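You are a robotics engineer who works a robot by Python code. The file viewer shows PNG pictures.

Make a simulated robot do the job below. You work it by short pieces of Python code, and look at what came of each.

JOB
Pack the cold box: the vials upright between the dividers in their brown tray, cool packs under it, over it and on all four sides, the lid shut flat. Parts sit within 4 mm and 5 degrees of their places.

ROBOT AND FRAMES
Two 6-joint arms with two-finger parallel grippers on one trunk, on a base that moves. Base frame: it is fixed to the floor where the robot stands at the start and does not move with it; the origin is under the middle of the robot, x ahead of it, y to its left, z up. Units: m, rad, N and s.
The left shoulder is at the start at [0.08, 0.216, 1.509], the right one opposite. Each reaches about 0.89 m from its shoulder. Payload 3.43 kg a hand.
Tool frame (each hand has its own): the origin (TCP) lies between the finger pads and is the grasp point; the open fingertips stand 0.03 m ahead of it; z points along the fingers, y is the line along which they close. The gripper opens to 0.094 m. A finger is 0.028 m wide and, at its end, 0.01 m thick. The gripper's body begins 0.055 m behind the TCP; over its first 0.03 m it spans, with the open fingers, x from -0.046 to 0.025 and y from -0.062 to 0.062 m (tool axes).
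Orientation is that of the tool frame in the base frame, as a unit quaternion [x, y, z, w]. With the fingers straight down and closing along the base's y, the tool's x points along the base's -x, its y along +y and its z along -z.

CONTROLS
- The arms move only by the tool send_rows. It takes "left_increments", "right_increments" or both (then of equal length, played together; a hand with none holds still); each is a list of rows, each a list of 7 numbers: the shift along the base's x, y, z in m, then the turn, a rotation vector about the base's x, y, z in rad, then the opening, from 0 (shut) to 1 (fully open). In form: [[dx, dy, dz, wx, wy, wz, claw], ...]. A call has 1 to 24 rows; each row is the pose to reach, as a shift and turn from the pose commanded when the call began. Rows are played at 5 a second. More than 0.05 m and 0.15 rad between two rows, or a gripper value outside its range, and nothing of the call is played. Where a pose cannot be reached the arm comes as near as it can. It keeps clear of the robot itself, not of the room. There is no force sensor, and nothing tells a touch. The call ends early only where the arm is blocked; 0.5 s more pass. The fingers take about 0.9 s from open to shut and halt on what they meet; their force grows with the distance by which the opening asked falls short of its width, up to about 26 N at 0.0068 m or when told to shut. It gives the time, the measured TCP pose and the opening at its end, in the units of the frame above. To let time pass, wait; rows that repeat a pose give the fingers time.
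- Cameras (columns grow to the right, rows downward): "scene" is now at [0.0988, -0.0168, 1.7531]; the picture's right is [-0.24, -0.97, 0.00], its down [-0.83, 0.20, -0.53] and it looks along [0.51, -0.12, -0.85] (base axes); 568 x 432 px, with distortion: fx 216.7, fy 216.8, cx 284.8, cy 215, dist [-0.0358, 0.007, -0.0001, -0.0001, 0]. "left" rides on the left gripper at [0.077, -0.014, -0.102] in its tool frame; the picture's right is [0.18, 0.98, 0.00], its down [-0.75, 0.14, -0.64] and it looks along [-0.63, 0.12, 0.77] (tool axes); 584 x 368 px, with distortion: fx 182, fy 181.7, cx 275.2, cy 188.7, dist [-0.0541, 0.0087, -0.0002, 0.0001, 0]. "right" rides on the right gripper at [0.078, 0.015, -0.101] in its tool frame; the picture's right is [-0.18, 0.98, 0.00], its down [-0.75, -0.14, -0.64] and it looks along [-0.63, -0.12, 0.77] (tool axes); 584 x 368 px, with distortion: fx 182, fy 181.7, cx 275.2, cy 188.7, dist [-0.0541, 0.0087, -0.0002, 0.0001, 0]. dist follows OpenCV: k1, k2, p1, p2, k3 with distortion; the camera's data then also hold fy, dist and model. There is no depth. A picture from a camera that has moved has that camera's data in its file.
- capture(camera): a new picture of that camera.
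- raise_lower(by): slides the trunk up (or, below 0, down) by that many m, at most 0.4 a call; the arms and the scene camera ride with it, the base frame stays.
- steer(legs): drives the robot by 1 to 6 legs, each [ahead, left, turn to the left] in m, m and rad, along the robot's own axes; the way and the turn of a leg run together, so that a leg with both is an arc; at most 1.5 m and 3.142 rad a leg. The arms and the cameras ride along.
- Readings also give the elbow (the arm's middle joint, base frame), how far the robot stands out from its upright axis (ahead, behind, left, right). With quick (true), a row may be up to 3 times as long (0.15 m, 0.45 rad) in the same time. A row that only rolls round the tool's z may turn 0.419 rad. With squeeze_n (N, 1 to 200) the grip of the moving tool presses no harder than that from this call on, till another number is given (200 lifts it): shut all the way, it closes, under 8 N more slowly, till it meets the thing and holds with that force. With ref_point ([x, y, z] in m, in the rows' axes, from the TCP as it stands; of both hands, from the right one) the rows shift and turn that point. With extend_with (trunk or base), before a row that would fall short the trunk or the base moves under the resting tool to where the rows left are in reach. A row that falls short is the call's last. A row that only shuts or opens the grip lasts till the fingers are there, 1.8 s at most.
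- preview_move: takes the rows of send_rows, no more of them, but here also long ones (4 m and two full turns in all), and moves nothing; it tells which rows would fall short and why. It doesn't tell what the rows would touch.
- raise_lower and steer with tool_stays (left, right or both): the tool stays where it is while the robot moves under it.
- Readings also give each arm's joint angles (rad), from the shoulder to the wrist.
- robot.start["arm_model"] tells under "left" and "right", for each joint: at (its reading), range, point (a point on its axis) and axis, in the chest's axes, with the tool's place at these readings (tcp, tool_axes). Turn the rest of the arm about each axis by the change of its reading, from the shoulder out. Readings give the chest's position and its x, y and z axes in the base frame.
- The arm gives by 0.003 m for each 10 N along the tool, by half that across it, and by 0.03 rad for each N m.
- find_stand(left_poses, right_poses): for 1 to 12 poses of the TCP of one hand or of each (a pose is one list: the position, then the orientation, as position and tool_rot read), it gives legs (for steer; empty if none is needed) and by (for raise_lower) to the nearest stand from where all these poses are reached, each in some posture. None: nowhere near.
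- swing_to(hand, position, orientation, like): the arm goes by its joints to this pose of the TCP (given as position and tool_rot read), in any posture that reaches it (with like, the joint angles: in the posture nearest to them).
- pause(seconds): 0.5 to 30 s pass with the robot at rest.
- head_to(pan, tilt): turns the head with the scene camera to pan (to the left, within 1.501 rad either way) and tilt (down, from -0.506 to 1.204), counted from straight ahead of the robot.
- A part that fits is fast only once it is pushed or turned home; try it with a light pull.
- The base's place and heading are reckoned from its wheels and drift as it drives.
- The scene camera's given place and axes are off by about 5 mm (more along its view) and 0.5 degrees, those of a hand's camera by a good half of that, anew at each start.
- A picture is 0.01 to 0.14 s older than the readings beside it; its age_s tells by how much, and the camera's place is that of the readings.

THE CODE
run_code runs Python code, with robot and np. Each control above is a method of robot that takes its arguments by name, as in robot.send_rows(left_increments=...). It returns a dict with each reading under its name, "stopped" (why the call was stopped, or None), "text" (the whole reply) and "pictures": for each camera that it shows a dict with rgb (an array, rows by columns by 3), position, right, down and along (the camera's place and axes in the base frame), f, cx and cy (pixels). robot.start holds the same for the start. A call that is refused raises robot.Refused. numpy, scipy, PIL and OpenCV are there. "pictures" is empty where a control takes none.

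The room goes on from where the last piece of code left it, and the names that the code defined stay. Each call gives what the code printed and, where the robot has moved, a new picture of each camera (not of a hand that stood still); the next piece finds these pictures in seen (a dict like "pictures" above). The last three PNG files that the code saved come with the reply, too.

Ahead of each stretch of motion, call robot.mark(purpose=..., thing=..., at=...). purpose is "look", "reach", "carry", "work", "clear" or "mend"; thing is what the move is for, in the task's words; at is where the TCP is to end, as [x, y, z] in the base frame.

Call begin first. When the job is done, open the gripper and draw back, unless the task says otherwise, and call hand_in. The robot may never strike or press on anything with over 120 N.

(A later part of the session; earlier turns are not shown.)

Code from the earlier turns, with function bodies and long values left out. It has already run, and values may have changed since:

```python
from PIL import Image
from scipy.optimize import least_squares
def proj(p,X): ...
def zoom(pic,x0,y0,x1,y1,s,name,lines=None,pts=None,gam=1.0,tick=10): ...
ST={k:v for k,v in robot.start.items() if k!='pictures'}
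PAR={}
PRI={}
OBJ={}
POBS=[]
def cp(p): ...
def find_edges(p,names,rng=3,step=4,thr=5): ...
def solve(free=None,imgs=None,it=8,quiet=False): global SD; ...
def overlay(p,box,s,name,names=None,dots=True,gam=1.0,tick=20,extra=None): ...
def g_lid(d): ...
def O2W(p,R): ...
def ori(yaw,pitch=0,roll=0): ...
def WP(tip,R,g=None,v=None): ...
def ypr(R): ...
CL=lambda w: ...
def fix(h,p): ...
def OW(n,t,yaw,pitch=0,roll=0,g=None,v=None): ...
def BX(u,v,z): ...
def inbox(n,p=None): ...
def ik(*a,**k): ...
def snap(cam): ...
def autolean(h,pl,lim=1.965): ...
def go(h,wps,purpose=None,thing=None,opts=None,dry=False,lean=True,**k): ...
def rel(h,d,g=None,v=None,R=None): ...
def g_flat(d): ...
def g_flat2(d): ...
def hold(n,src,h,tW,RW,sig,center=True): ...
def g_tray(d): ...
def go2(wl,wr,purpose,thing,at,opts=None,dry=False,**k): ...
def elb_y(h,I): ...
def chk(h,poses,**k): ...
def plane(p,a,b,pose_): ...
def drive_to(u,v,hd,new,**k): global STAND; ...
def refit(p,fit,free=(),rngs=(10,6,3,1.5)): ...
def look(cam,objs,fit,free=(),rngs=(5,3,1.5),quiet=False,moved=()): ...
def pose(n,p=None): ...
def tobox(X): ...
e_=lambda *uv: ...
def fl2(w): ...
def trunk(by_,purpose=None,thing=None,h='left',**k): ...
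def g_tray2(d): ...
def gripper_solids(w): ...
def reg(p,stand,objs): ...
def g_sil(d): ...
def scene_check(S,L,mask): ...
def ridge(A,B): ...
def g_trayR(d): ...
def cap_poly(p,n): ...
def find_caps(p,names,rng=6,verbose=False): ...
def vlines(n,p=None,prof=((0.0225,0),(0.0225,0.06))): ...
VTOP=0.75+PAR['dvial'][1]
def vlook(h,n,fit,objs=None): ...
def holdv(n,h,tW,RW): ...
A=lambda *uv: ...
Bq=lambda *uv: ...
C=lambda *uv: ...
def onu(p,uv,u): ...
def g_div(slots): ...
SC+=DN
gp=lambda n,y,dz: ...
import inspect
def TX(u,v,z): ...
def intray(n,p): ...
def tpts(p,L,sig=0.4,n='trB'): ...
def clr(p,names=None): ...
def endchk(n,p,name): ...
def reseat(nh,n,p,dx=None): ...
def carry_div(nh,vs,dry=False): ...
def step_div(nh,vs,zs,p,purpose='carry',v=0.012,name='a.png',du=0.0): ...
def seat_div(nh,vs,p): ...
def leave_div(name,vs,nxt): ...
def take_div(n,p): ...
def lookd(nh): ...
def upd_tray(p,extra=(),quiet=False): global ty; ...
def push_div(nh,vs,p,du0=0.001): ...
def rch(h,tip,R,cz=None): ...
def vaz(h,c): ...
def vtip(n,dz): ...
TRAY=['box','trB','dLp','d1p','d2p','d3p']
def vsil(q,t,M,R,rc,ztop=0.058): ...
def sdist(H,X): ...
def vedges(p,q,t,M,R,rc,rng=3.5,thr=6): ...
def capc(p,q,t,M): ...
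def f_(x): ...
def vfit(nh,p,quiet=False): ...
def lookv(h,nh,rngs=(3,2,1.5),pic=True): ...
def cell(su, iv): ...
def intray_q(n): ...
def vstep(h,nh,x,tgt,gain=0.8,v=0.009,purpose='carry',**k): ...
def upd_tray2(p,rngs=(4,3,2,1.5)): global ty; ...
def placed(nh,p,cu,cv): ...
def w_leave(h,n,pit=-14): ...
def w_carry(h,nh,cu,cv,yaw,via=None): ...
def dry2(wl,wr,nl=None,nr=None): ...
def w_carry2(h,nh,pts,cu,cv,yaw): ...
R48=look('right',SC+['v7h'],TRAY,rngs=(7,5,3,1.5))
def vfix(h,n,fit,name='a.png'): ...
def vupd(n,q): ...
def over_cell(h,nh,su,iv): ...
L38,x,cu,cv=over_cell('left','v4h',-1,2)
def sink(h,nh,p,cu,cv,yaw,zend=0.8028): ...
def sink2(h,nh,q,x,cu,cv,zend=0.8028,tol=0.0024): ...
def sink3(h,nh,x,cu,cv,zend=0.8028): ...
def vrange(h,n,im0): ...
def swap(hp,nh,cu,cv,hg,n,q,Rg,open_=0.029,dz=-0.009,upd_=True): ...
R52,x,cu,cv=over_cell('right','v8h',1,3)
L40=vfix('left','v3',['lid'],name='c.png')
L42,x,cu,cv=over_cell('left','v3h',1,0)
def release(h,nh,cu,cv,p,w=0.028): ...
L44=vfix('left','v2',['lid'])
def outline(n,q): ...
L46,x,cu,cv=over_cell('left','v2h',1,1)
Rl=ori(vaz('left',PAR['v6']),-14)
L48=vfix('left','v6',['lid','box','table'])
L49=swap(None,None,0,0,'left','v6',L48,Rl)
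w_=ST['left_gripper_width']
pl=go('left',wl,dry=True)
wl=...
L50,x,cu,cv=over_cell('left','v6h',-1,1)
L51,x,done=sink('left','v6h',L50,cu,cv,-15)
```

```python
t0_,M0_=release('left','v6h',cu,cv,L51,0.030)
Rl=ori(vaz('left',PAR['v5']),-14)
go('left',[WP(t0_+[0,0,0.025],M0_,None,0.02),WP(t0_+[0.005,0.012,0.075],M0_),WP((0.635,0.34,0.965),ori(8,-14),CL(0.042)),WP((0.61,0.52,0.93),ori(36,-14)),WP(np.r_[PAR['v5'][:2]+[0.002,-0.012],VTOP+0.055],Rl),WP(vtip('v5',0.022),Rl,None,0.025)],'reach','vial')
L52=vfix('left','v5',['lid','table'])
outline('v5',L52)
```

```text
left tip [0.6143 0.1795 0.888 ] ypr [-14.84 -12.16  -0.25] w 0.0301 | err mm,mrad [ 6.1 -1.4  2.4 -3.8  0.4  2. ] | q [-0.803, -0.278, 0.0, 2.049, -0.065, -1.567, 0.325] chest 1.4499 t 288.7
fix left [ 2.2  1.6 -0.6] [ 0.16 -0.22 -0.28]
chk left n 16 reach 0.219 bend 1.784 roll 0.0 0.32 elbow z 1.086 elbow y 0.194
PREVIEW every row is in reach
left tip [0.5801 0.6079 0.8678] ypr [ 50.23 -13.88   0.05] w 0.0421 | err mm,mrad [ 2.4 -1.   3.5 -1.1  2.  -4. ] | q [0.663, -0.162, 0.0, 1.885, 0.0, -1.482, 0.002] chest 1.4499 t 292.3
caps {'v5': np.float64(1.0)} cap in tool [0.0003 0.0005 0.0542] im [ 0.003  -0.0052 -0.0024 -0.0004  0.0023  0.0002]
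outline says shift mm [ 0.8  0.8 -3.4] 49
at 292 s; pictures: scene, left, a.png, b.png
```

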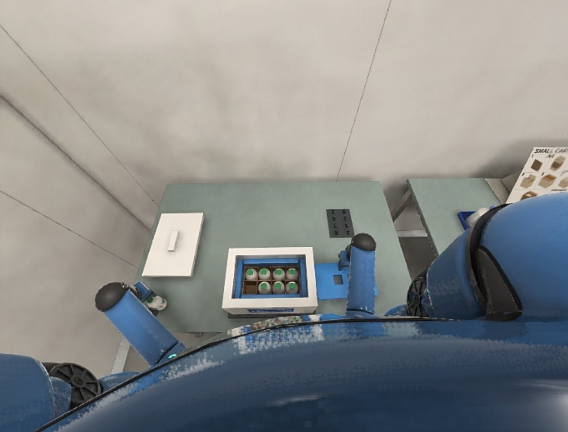

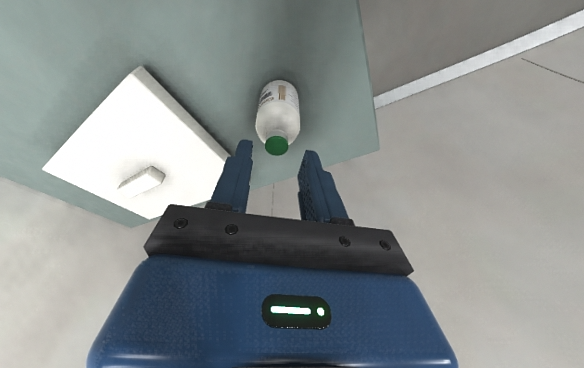

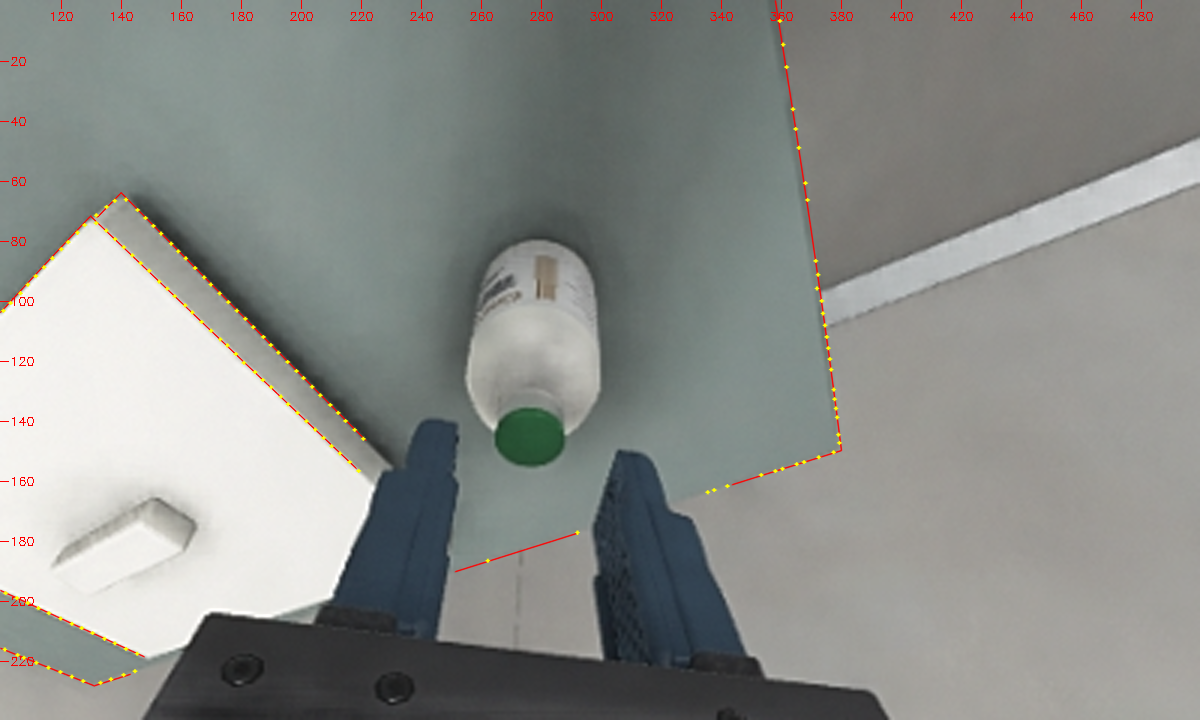

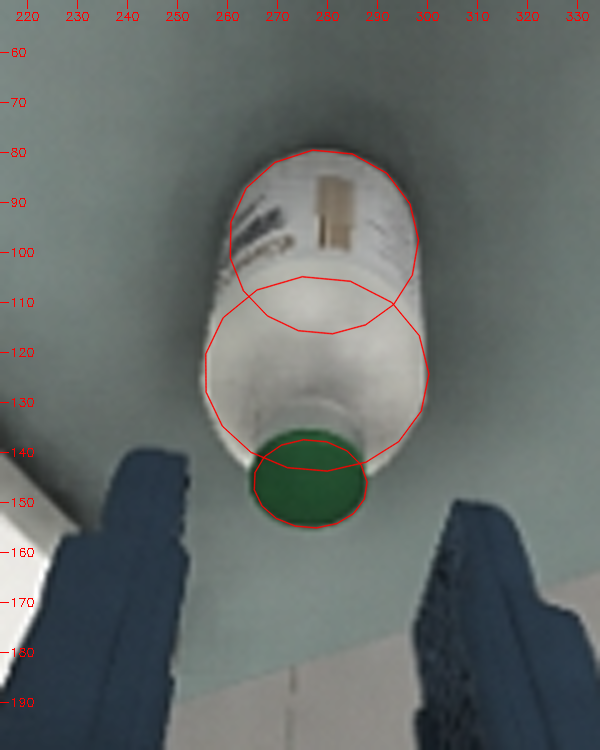

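```python
L53=swap(None,None,0,0,'left','v5',L52,Rl)
w_=ST['left_gripper_width']; assert 0.0195<w_<0.0225 and abs(PAR['v5h'][4:6]).max()<0.05
Image.open('b.png').save('c.png')
cu,cv=cell(-1,0)
wl=w_carry2('left','v5h',[(0.586,0.585,0.82,46),(0.62,0.47,0.92,26),(0.64,0.365,0.957,8),(0.637,0.262,0.955,-6),(0.62,0.24,0.932,-3)],cu,cv,0)
pl=go('left',wl,dry=True); print([ik('left',p_,R_)['q3'] for p_,R_,g_ in pl])
for p_,R_,g_ in pl:
    c,M=O2W(p_,R_); print(np.round(c+M@PAR['v5h'][:3],3),np.round(ypr(M)))
```

```text
v5 moved [ 0.3 -0.2  0. ]
fix left [-3.2 -4.5  1.6] [-0.22  0.18  0.02]
PREVIEW every row is in reach
left tip [0.5843 0.6113 0.8345] ypr [ 50.7  -13.77   0.02] w 0.0421 | err mm,mrad [ 6.3  2.6  1.2 -2.9  2.9  4.3] | q [0.661, -0.147, 0.0, 1.761, -0.003, -1.372, 0.012] chest 1.4499 t 293.4
left tip [0.5835 0.6113 0.8363] ypr [ 50.7  -13.66   0.06] w 0.0211 | err mm,mrad [ 5.5  2.7  3.  -4.   4.5  4.3] | q [0.661, -0.147, 0.0, 1.766, -0.003, -1.379, 0.012] chest 1.4488 t 294.4
v5 [0.0202 0.     0.1108]
vial fit n 57 med 0.11 tilt deg [-0.07 -0.85] cap shift [-0.   0.2] foot moved [-1.3  0.3  0.3]
lean deg [0.  0.  0.  0.  0.  0.  0.  1.  3.  4.6 4.6 4.4 3.  1.  0.  0. ]
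chk left n 16 reach 0.205 bend 1.965 roll -0.03 0.42 elbow z 1.085 elbow y 0.196
PREVIEW every row is in reach
[1.81, 1.91, 2.03, 2.13, 2.22, 2.31, 2.37, 2.43, 2.48, 2.51, 2.51, 2.49, 2.46, 2.42, 2.38, 2.37]
[0.579 0.609 0.762] [ 50. -14.  -0.]
[0.582 0.6   0.79 ] [ 49. -14.  -0.]
[0.587 0.58  0.822] [ 45. -13.  -0.]
[0.596 0.552 0.848] [ 40. -13.  -0.]
[0.604 0.523 0.874] [ 35. -13.  -0.]
[0.613 0.495 0.899] [ 30. -13.  -0.]
[0.621 0.464 0.921] [ 25. -13.  -0.]
[0.63  0.428 0.935] [ 19. -14.  -0.]
[0.641 0.392 0.948] [ 12. -16.  -0.]
[0.648 0.354 0.957] [  7. -18.  -0.]
[0.648 0.314 0.957] [  1. -18.  -1.]
[0.645 0.274 0.955] [ -4. -17.  -1.]
[0.635 0.25  0.945] [ -4. -16.  -1.]
[0.622 0.24  0.929] [ -3. -14.  -0.]
[0.615 0.235 0.91 ] [ -1. -13.  -0.]
[0.613 0.233 0.903] [ -0. -13.  -0.]
at 294 s; pictures: scene, left, b.png, c.png
```

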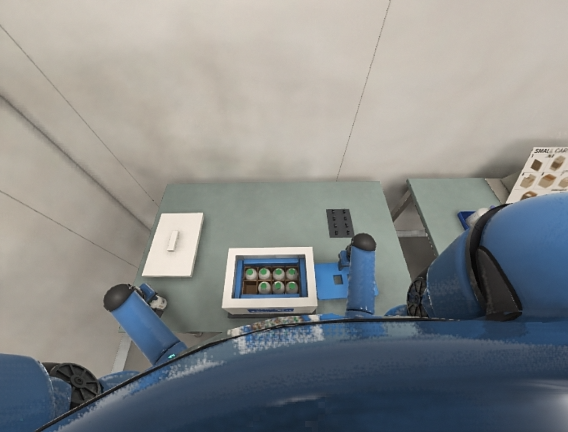

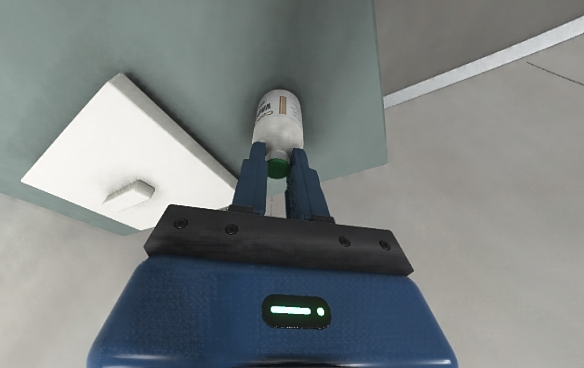

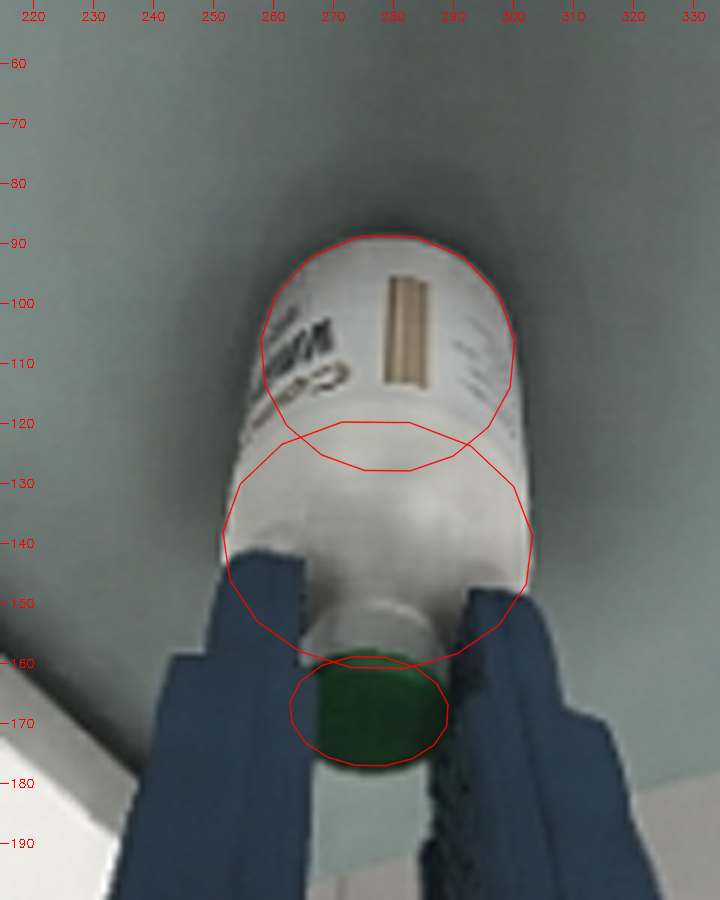

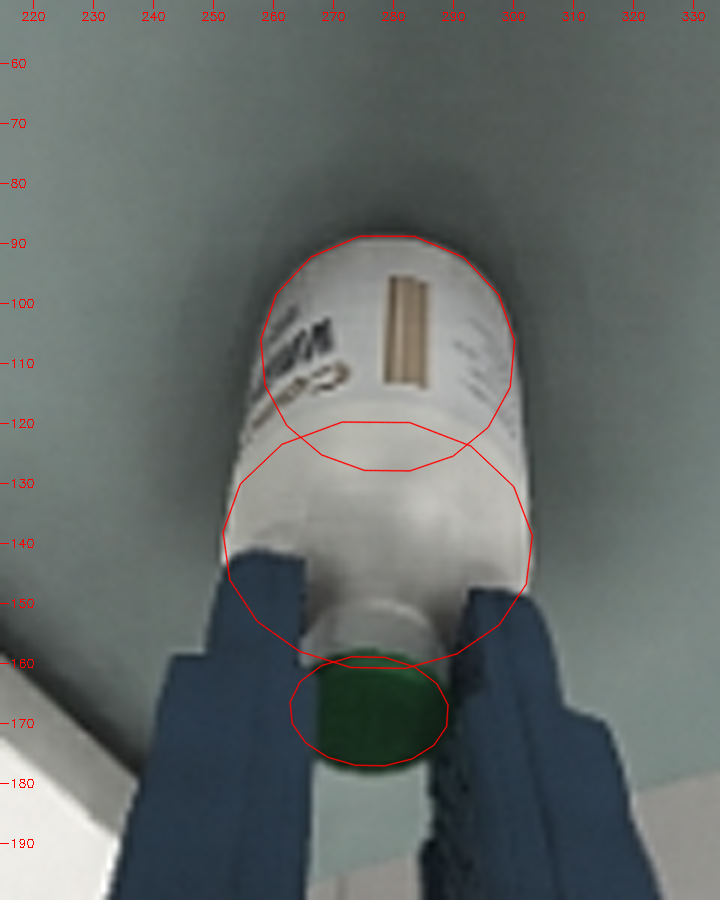

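```python
OBJ['v5h']['cap'][0]-=0.0007
go('left',wl,'carry','vial')
L54,x,cu,cv=over_cell('left','v5h',-1,0)
```

```text
lean deg [0.  0.  0.  0.  0.  0.  0.  1.  3.  4.6 4.6 4.4 3.  1.  0.  0. ]
chk left n 16 reach 0.205 bend 1.965 roll -0.03 0.42 elbow z 1.085 elbow y 0.196
PREVIEW every row is in reach
left tip [0.6203 0.2366 0.9882] ypr [  0.26 -12.8   -0.1 ] w 0.0208 | err mm,mrad [ 7.3  3.3  1.9 -0.4  6.1  4.5] | q [-0.646, -0.264, 0.0, 2.36, -0.098, -1.892, 0.394] chest 1.4497 t 298.0
fit n 451 median abs 0.11
fit n 450 median abs 0.105
tray moved [ 0.1 -0.2 -0.  -1.   0.   0. ]  dLp 0.5 d1p 52.3 d2p -0.2 d3p -52.5
trB in box [-0.0006 -0.0005  0.7997] ypr [-0.78  0.    0.  ]
vial fit n 56 med 0.13 tilt deg [-0.01 -1.27] cap shift [0.  0.1] foot moved [-1.3 -0.2  0.1]
v5h in tray [-0.0231  0.083   0.9028] ypr [ 1.17 -0.08 -0.01]
cell [-0.0256  0.0778]
at 298 s; pictures: scene, left, a.png, b.png
```

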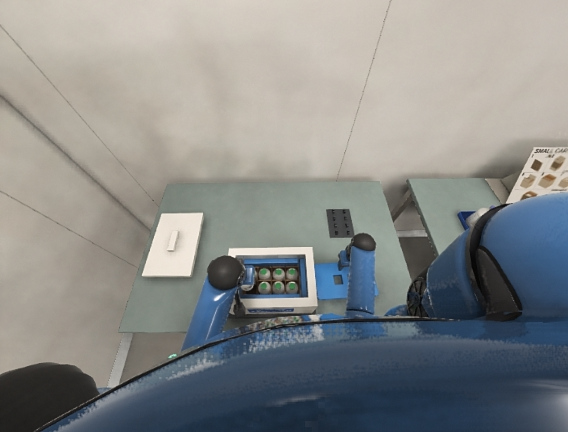

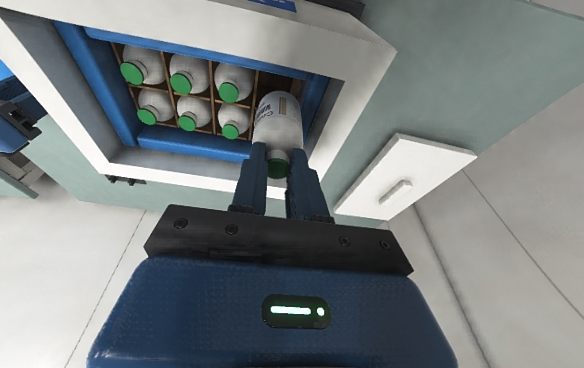

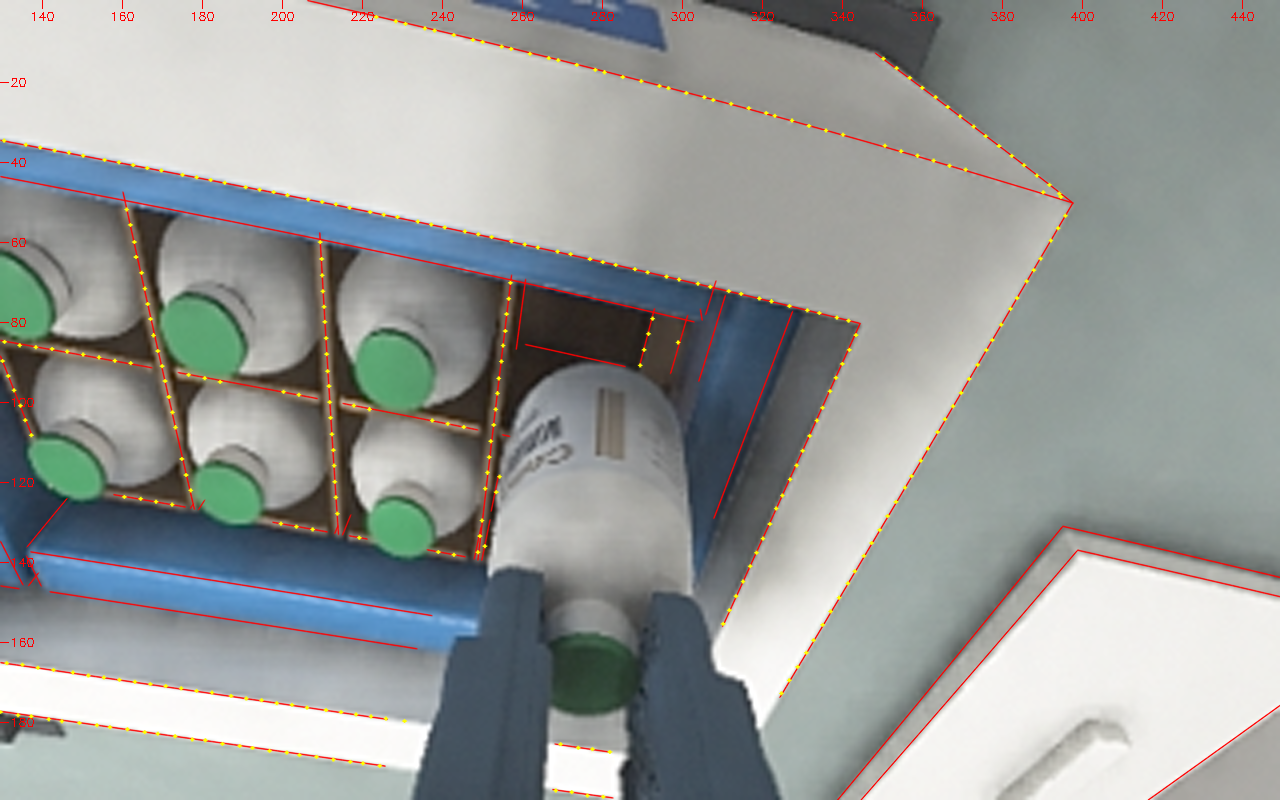

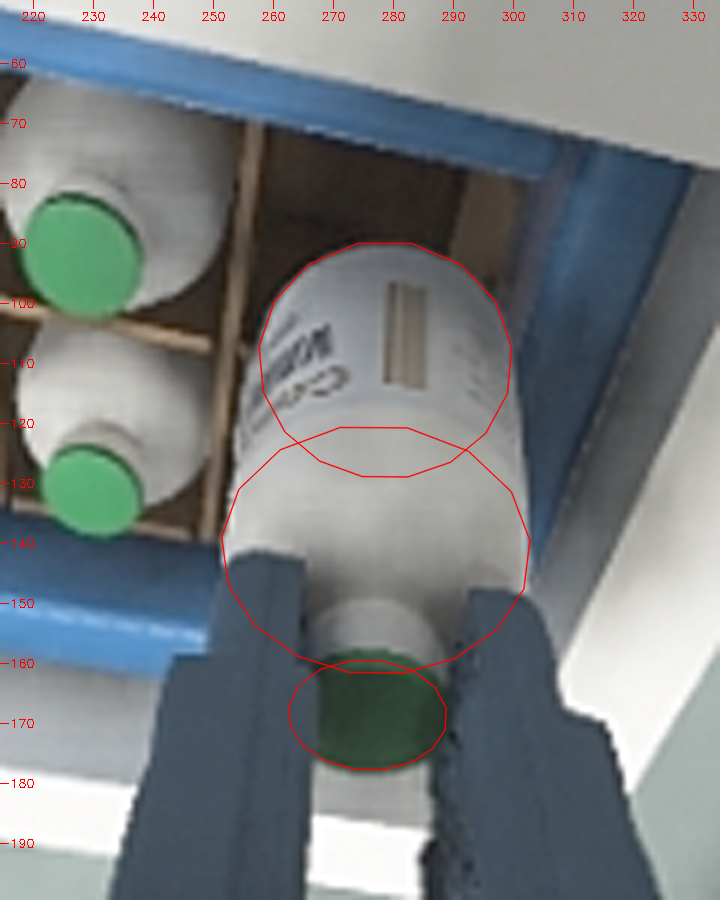

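```python
fix('left',L54)
go('left',[OW('v5h',TX(cu,cv,0.894),0,v=0.01),OW('v5h',TX(cu,cv,0.877),0,v=0.012)],'carry','vial'); q,x,a=lookv('left','v5h')
L55,x,done=sink2('left','v5h',q,x,cu,cv)
```

```text
fix left [ 1.9  5.3 -0.3] [0.1  0.34 0.04]
chk left n 4 reach 0.335 bend 1.868 roll 0.41 0.43 elbow z 1.091 elbow y 0.255
PREVIEW every row is in reach
left tip [0.6177 0.2294 0.9617] ypr [  0.26 -12.8   -0.1 ] w 0.0208 | err mm,mrad [ 5.3 -3.9  1.6 -1.4 -1.2  4.3] | q [-0.677, -0.29, 0.0, 2.293, -0.101, -1.803, 0.433] chest 1.4497 t 299.1
fit n 450 median abs 0.092
vial fit n 56 med 0.11 tilt deg [ 0.12 -1.25] cap shift [-0.   0.3] foot moved [ 0.  0. -0.]
v5h in tray [-0.0246  0.0756  0.8766] ypr [ 1.11 -0.1  -0.15]
chk left n 5 reach 0.318 bend 1.785 roll 0.42 0.43 elbow z 1.093 elbow y 0.262
PREVIEW every row is in reach
left tip [0.6161 0.2324 0.9377] ypr [  0.26 -12.8   -0.1 ] w 0.0208 | err mm,mrad [ 4.5 -2.7  1.2 -1.4 -1.2  4.3] | q [-0.674, -0.312, 0.0, 2.238, -0.099, -1.724, 0.438] chest 1.4497 t 300.4
fit n 415 median abs 0.103
v5h in tray [-0.0259  0.0769  0.854 ] ypr [ 1.1  -0.11 -0.18]
cap px [278.0599 168.2294]
chk left n 5 reach 0.277 bend 1.684 roll 0.43 0.44 elbow z 1.095 elbow y 0.267
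PREVIEW every row is in reach
left tip [0.6156 0.2295 0.8881] ypr [  0.26 -12.8   -0.1 ] w 0.0208 | err mm,mrad [ 3.7 -6.1  2.8 -1.4 -1.2  4.3] | q [-0.677, -0.337, 0.0, 2.091, -0.099, -1.553, 0.457] chest 1.4497 t 301.7
fit n 382 median abs 0.17
v5h in tray [-0.0259  0.0759  0.8017] ypr [ 1.06 -0.1  -0.32]
cap px [277.4722 170.3344]
at 302 s; pictures: scene, left, b.png, a.png
```

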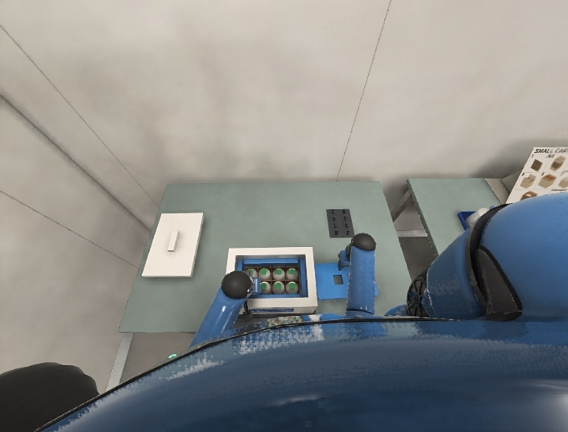

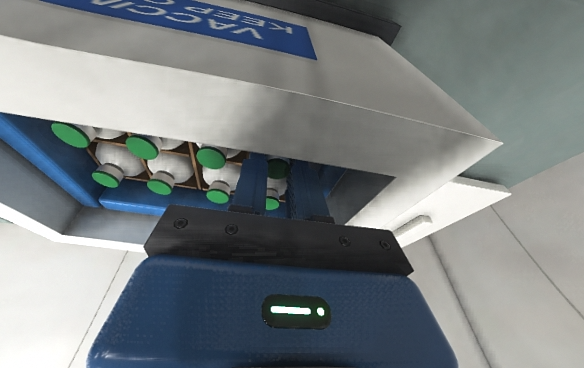

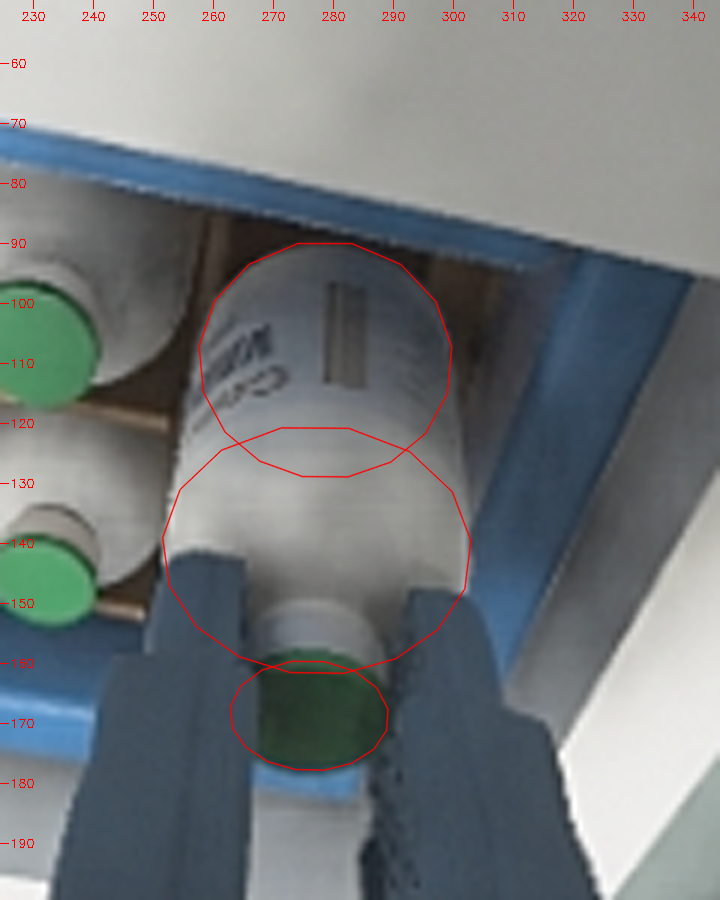

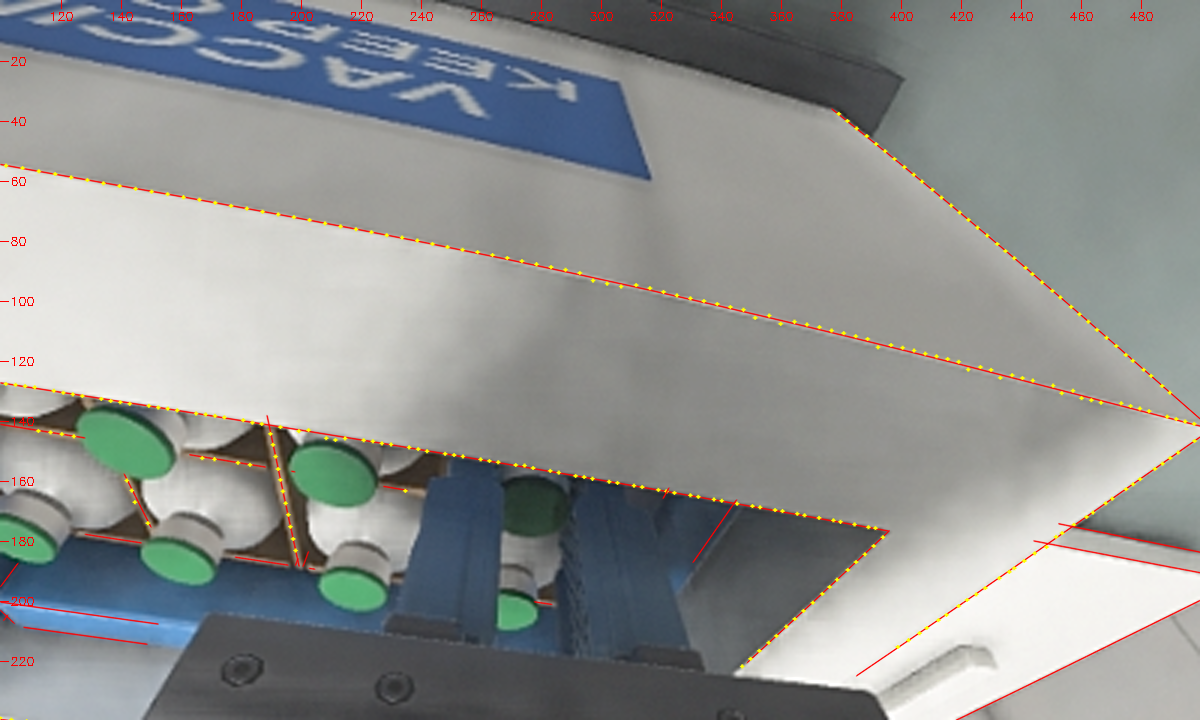

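```python
def hlines(a,b,h,du=0,dv=0,n='lid',p=None):
    t,M=pose(n,p); C_=lambda x,y,z:t+M@np.array([x+du,y+dv,z]); L=[]
    for z in (0,h):
        L+=[(C_(-a,-b,z),C_(a,-b,z)),(C_(a,-b,z),C_(a,b,z)),(C_(a,b,z),C_(-a,b,z)),(C_(-a,b,z),C_(-a,-b,z))]
    L+=[(C_(sx*a,sy*b,0),C_(sx*a,sy*b,h)) for sx in(-1,1) for sy in(-1,1)]
    return L
def hzoom(p,name,L,s=7,mg=14):
    q=dict(cp(p)); uv=proj(q,np.array([x for l in L for x in l])); x0,y0=np.maximum(uv.min(0)-mg,0).astype(int); x1,y1=np.minimum(uv.max(0)+mg,[583,367]).astype(int)
    zoom(q,x0,y0,x1,y1,s,name,lines=L,gam=3.0)
L=hlines(0.05,0.008,0.028)
hzoom(L40,'a.png',L); hzoom(L52,'b.png',L,10); hzoom(L44,'c.png',L,5)
```

```text
at 302 s; pictures: a.png, b.png, c.png
```

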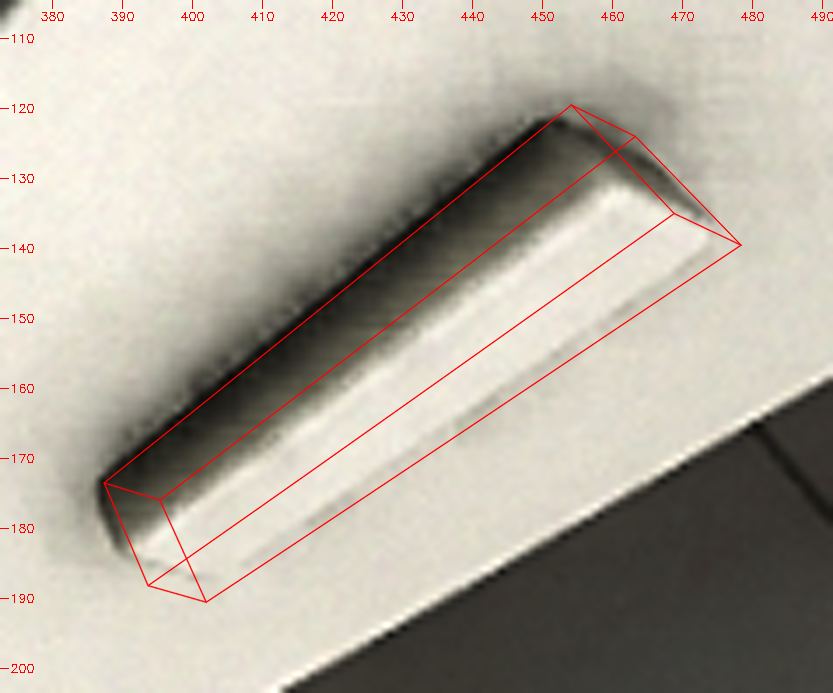

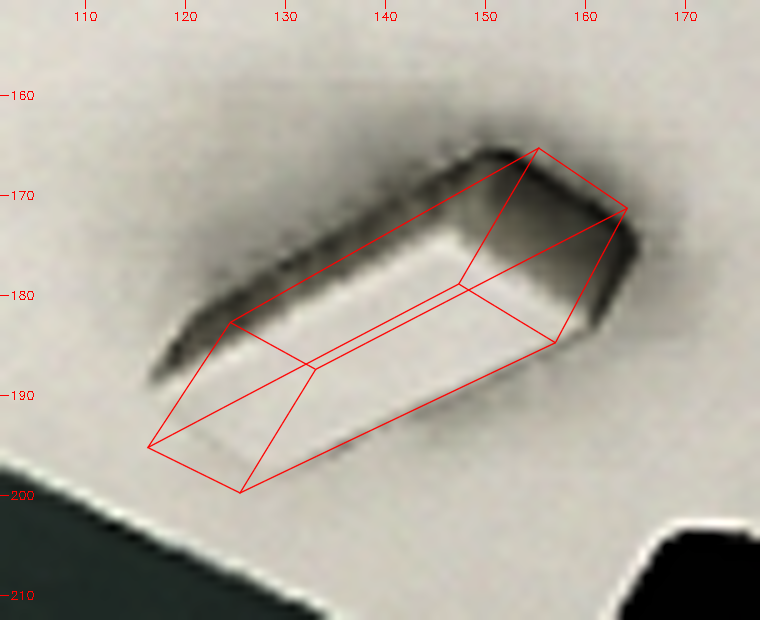

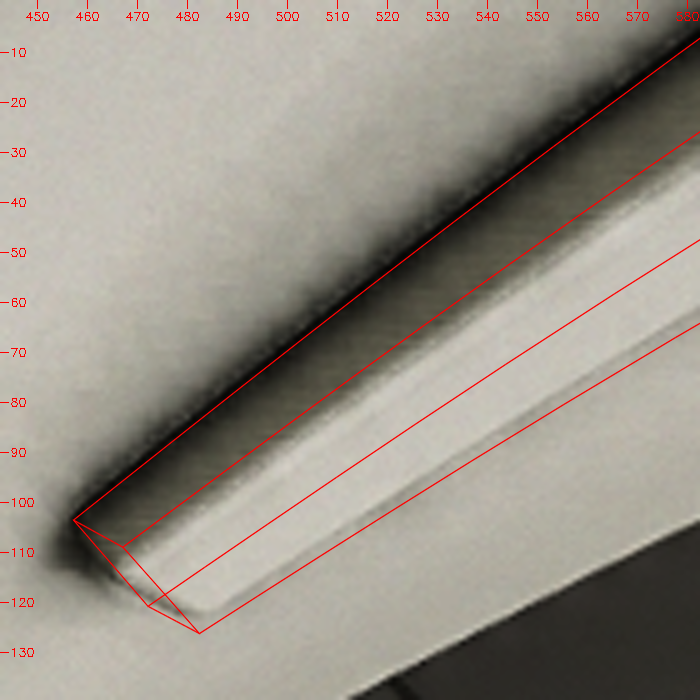

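```python
obs=[(L40,(-1,-1,0),(451,121)),(L40,(1,-1,0),(386,173)),(L40,(-1,1,1),(474.5,137)),(L40,(-1,-1,1),(460,129)),(L40,(1,-1,1),(390.5,183)),
(L52,(-1,-1,0),(151,165)),(L52,(-1,1,0),(165.5,174.5)),(L52,(-1,1,1),(160.5,183.5)),(L52,(-1,-1,1),(146,173)),(L52,(1,-1,1),(116.5,189)),(L44,(1,-1,0),(455,105)),(L44,(1,1,1),(484,123))]
t,M=pose('lid')
r_=least_squares(lambda x:np.concatenate([proj(cp(p_),t+M@(np.array(s_)*x[:3]+[x[3],x[4],0]))[0]-uv_ for p_,s_,uv_ in obs]),[.05,.012,.02,0,0],x_scale=0.001); print(r_.x,np.round(r_.fun,1))
L=hlines(*r_.x); hzoom(L40,'a.png',L); hzoom(L52,'b.png',L,10)
print(g_lid(PAR[OBJ['lid']['dims']])[1], OBJ['lid']['dims'], PAR[OBJ['box']['dims']], PAR[OBJ['f1']['dims']], OBJ['f1']['fn'].__name__)
for cz in (1.45,1.42,1.40):
  for pt in (0,-6,-10,-14): print(cz,pt,rch('left',np.r_[PAR['lid'][:2],0.793],ori(0,pt),cz))
for pt in (0,-10,-14):
  for yw in (-90,90): print('box',pt,yw,[rch('left',BX(0,0,z_),ori(yw,pt),1.508) for z_ in (0.963,0.99,1.01)])
```

```text
[0.0487 0.0129 0.0197 0.001  0.0013] [-1.  -0.9 -0.3 -0.2  0.4  0.9 -0.2  1.7 -0.5 -0.1  1.5 -0.7  1.2 -0.6  1.4 -0.3  0.8  0.7  0.3  1.3  0.2 -3.  -2.3 -0.5]
[([np.float64(-0.15590951843480058), np.float64(-0.10436445315714249), np.float64(-0.02039483652044936)], [np.float64(0.15590951843480058), np.float64(0.10436445315714249), 0]), ([np.float64(-0.04), np.float64(-0.012), 0], [np.float64(0.04), np.float64(0.012), np.float64(0.025)])] dlid [0.1041 0.156  0.0282 0.1841 0.0289] [0.074  0.1257 0.0195 0.     0.02   0.0122 0.0482] g_flat2
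1.45 0 r-0.015 b1.04 az0.28 ey0.296 roll-0.50
1.45 -6 r0.001 b0.99 az0.30 ey0.297 roll-0.55
1.45 -10 r0.011 b1.04 az0.32 ey0.291 roll-0.58
1.45 -14 r0.019 b1.03 az0.34 ey0.288 roll-0.61
1.42 0 r0.003 b1.17 az0.28 ey0.293 roll-0.50
1.42 -6 r0.019 b1.22 az0.30 ey0.287 roll-0.54
1.42 -10 r0.029 b1.20 az0.32 ey0.284 roll-0.56
1.42 -14 r0.038 b1.17 az0.34 ey0.282 roll-0.59
1.4 0 r0.014 b1.31 az0.28 ey0.288 roll-0.50
1.4 -6 r0.031 b1.31 az0.30 ey0.284 roll-0.53
1.4 -10 r0.041 b1.29 az0.32 ey0.282 roll-0.55
1.4 -14 r0.050 b1.25 az0.34 ey0.280 roll-0.58
box 0 -90 ['r0.226 b1.85 az-0.78 ey0.200 roll-1.01', 'r0.243 b1.94 az-0.78 ey0.195 roll-1.01', 'r0.256 b2.00 az-0.78 ey0.192 roll-1.01']
box 0 90 ['r0.226 b1.85 az-0.78 ey0.200 roll2.13', 'r0.243 b1.94 az-0.78 ey0.195 roll2.13', 'r0.256 b2.00 az-0.78 ey0.192 roll2.13']
box -10 -90 ['r0.238 b1.77 az-0.67 ey0.215 roll-1.08', 'r0.256 b1.85 az-0.67 ey0.211 roll-1.07', 'r0.269 b1.92 az-0.67 ey0.207 roll-1.05']
box -10 90 ['r0.206 b1.94 az-0.87 ey0.181 roll2.18', 'r0.223 b2.02 az-0.87 ey0.177 roll2.17', 'r0.235 b2.09 az-0.87 ey0.173 roll2.16']
box -14 -90 ['r0.240 b1.73 az-0.62 ey0.218 roll-1.12', 'r0.259 b1.82 az-0.62 ey0.216 roll-1.10', 'r0.272 b1.88 az-0.62 ey0.212 roll-1.08']
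box -14 90 ['r0.196 b1.97 az-0.91 ey0.173 roll2.20', 'r0.213 b2.05 az-0.91 ey0.169 roll2.18', 'r0.225 b2.12 az-0.91 ey0.165 roll2.16']
at 302 s; pictures: a.png, b.png
```

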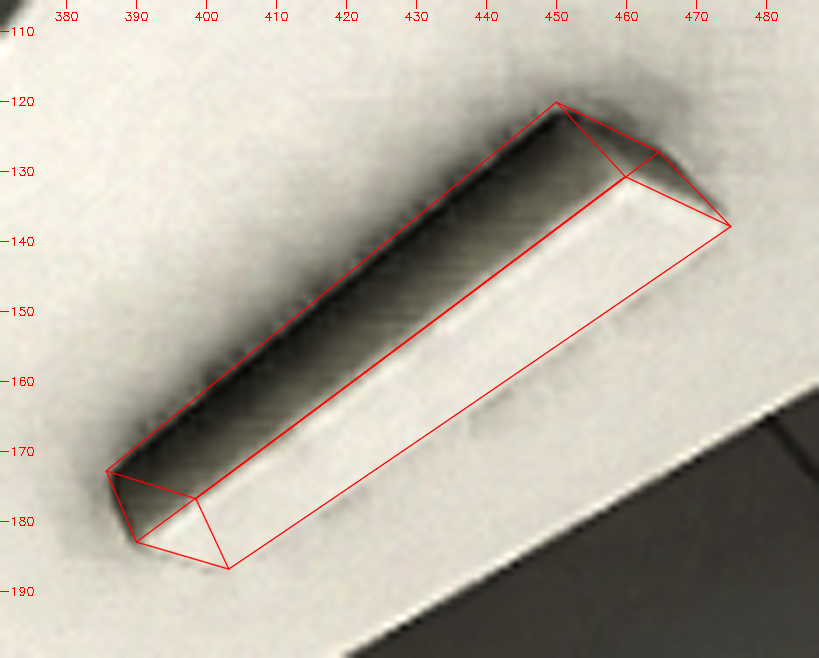

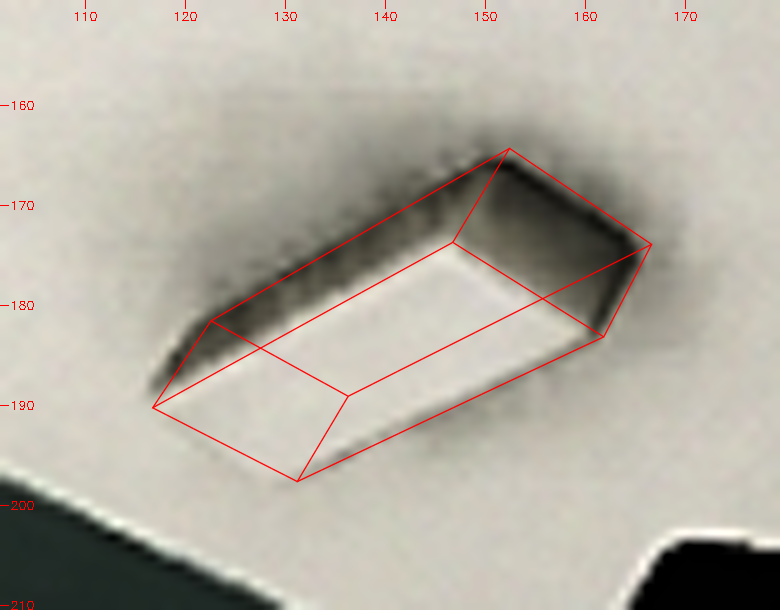

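```python
PAR['dlid'][3:6]=[0.0487,0.0127,0.0197]; PRI['dlid'][0][3:6]=PAR['dlid'][3:6]
t0_,M0_=release('left','v5h',cu,cv,L55,0.029)
go('left',[WP(t0_+[0,0,0.025],M0_,None,0.02),WP(t0_+[0.008,0.003,0.07],M0_),WP((0.655,0.255,0.972),ori(0,-12),CL(0.035))],'clear','vial')
L56=look('left',SC,TRAY,rngs=(5,3,1.5)); upd_tray2(L56,(3,2,1.5))
overlay(L56,(40,0,400,220),4,'a.png',dots=False,gam=0.7)
S15=snap('scene'); zoom(S15,210,235,330,320,10,'b.png')
```

```text
left tip [0.6156 0.2295 0.8878] ypr [  0.26 -12.8   -0.1 ] w 0.0289 | err mm,mrad [ 3.7 -6.1  2.5 -1.4 -1.2  4.3] | q [-0.677, -0.337, 0.0, 2.091, -0.098, -1.553, 0.457] chest 1.4497 t 302.5
fix left [ 0.1 -3.9 -0.5] [ 0.06 -0.13 -0.19]
chk left n 5 reach 0.285 bend 1.855 roll 0.28 0.45 elbow z 1.087 elbow y 0.232
PREVIEW every row is in reach
left tip [0.6561 0.2543 0.976 ] ypr [ -0.23 -12.06   0.19] w 0.0352 | err mm,mrad [ 1.1 -0.7  4.   3.2 -1.1 -3.3] | q [-0.524, -0.183, 0.0, 2.253, -0.068, -1.871, 0.283] chest 1.4497 t 304.1
fit n 422 median abs 0.171
fit n 424 median abs 0.14
tray moved [ 0.2 -0.1 -0.1  1.5  0.   0. ]  dLp 0.0 d1p 51.7 d2p -0.2 d3p -52.5
trB in box [-0.0004 -0.0007  0.7996] ypr [-0.69  0.    0.  ]
at 304 s; pictures: scene, left, a.png, b.png
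```

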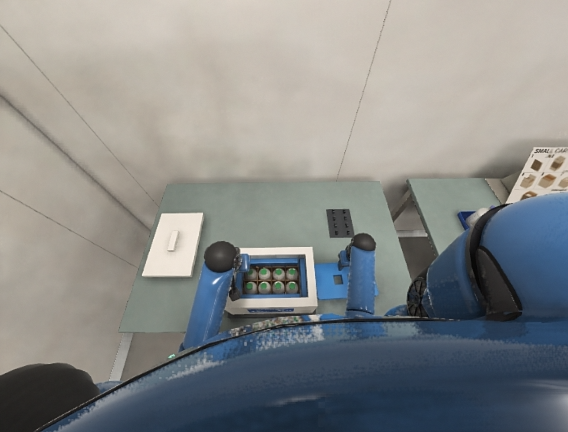

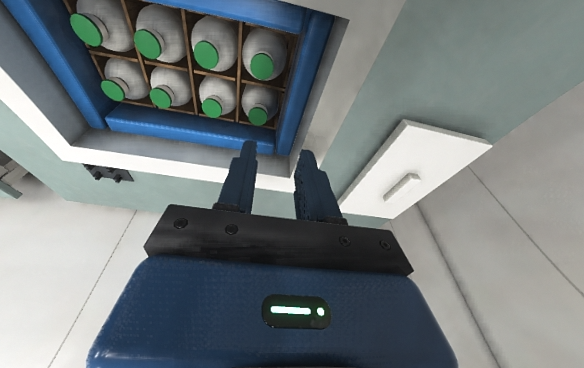

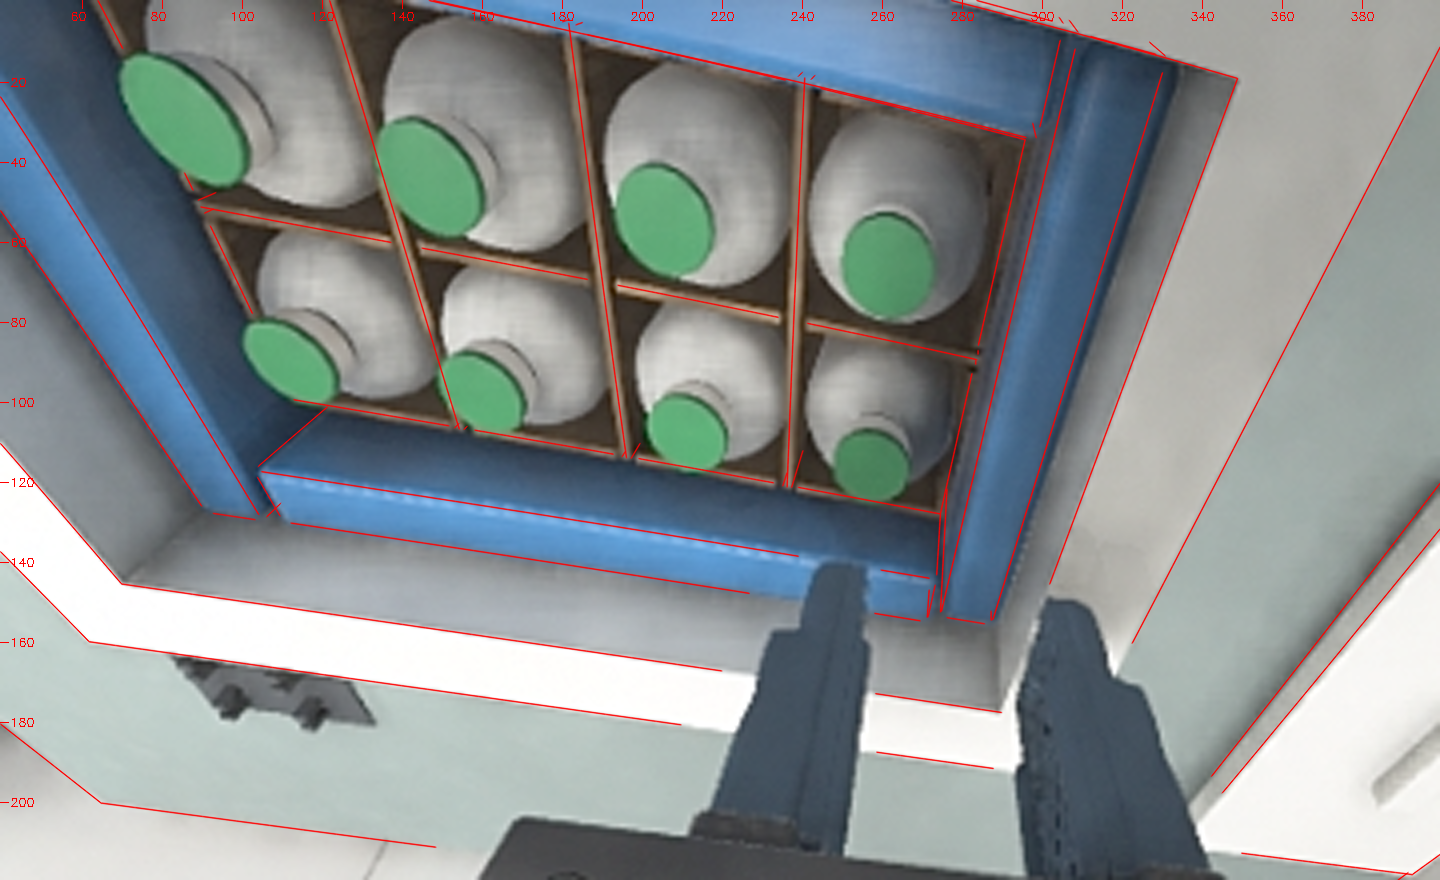

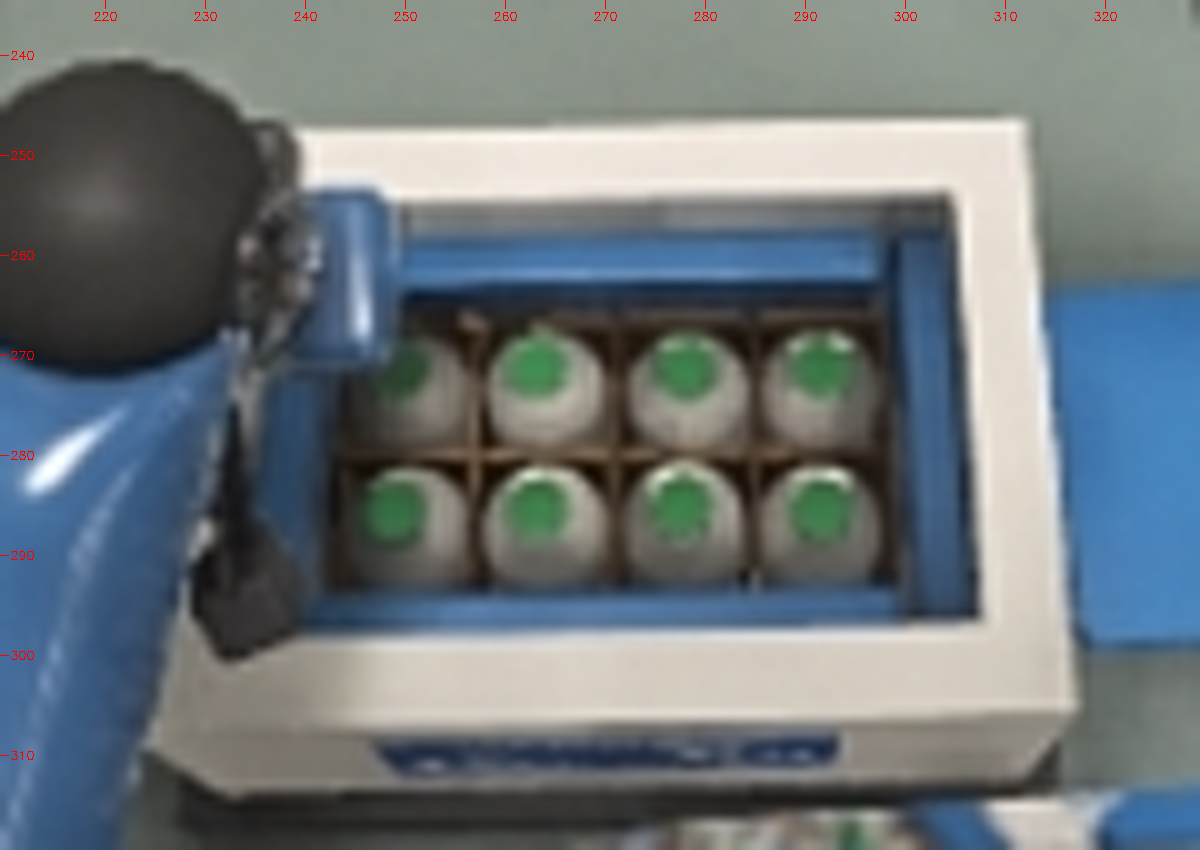

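```python
VP=[k for k in SC if k.startswith('v') and k.endswith('p')]
ims=[L56,L54,L50,L46,R52]
for n in VP:
    PRI[n]=(PAR[n].copy(),np.array([.004,.004,.004,0,0,0]))
for it in range(2):
    for q in ims:
        nm=[n for n in VP if n in q['objs']]; o=find_caps(q,nm,rng=5)
        POBS[:]=[b for b in POBS if not(b[0]==q['id'] and b[1] in o and abs(o[b[1]][0]-1)>0.12)]
        if it: print(q['id'],{k:round(v[0],2) for k,v in o.items()})
    solve(free=VP,imgs=[q['id'] for q in ims],quiet=True)
for n in VP: print(n,np.round(1000*intray_q(n),1))
PK=['sL','sR','lF','lN']
for n in PK: print(n,PAR[OBJ[n]['dims']],PRI[n][1]); inbox(n)
for n in PK: PRI[n]=(PAR[n].copy(),np.array([.003,.003,.0003,.01,.005,.005]))
ims=[L56,L54,L50,L46,L42,R52,R48,L38]
for rng in (3,2,1.5):
    for q in ims: find_edges(q,PK,rng=rng)
    solve(free=PK,imgs=[q['id'] for q in ims],quiet=rng>1.5)
for n in PK: inbox(n)
overlay(L50,(100,40,400,200),4,'a.png',dots=True,gam=0.7); overlay(L46,(90,0,420,170),4,'b.png',dots=True,gam=0.7)
```

```text
143 {'v1p': np.float64(1.05), 'v7p': np.float64(1.03), 'v4p': np.float64(1.06), 'v8p': np.float64(1.02), 'v3p': np.float64(1.03), 'v2p': np.float64(1.09), 'v6p': np.float64(1.09), 'v5p': np.float64(1.02)}
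139 {'v1p': np.float64(1.01), 'v7p': np.float64(1.05), 'v4p': np.float64(1.03), 'v8p': np.float64(1.0), 'v2p': np.float64(1.04), 'v6p': np.float64(1.06)}
133 {'v1p': np.float64(1.03), 'v7p': np.float64(1.06), 'v4p': np.float64(1.05), 'v8p': np.float64(1.03), 'v3p': np.float64(1.03)}
127 {'v1p': np.float64(1.06), 'v7p': np.float64(1.07), 'v4p': np.float64(1.08), 'v8p': np.float64(1.06), 'v3p': np.float64(1.04)}
115 {'v1p': np.float64(1.0), 'v7p': np.float64(1.02), 'v4p': np.float64(1.03)}
v1p [ 24.5 -27.4 803.5]
v7p [-26.2 -76.2 803. ]
v4p [-24.6 -25.9 803.2]
v8p [ 25.5 -77.9 802.7]
v3p [ 25.1  79.  803.2]
v2p [ 26.   27.4 802.9]
v6p [-25.   25.2 802.6]
v5p [-25.9  76.5 803. ]
sL [0.0188 0.1465 0.1004 0.003 ] [0.003 0.005 0.001 0.03  0.    0.   ]
sL in box [-0.001   0.1149  0.7997] ypr [90.12  0.    0.  ]
sR [0.0188 0.1465 0.1004 0.003 ] [0.003 0.005 0.001 0.03  0.    0.   ]
sR in box [ 0.0024 -0.1171  0.8001] ypr [89.92  0.    0.  ]
lF [0.0194 0.206  0.1007 0.003 ] [0.001 0.004 0.001 0.003 0.    0.   ]
lF in box [0.0656 0.0002 0.7994] ypr [-0.08  0.    0.  ]
lN [0.0194 0.206  0.1007 0.003 ] [0.004 0.003 0.001 0.03  0.    0.   ]
lN in box [-0.0658  0.0008  0.7983] ypr [-0.43  0.    0.  ]
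fit n 1017 median abs 0.152
sL in box [-0.0023  0.1157  0.8006] ypr [90.26 -0.01  0.28]
sR in box [ 0.0015 -0.1173  0.8   ] ypr [90.06 -0.01 -0.02]
lF in box [0.0655 0.0004 0.799 ] ypr [ 0.09 -0.04  0.02]
lN in box [-0.0654  0.0006  0.7985] ypr [ 0.19 -0.02  0.44]
at 304 s; pictures: a.png, b.png
```

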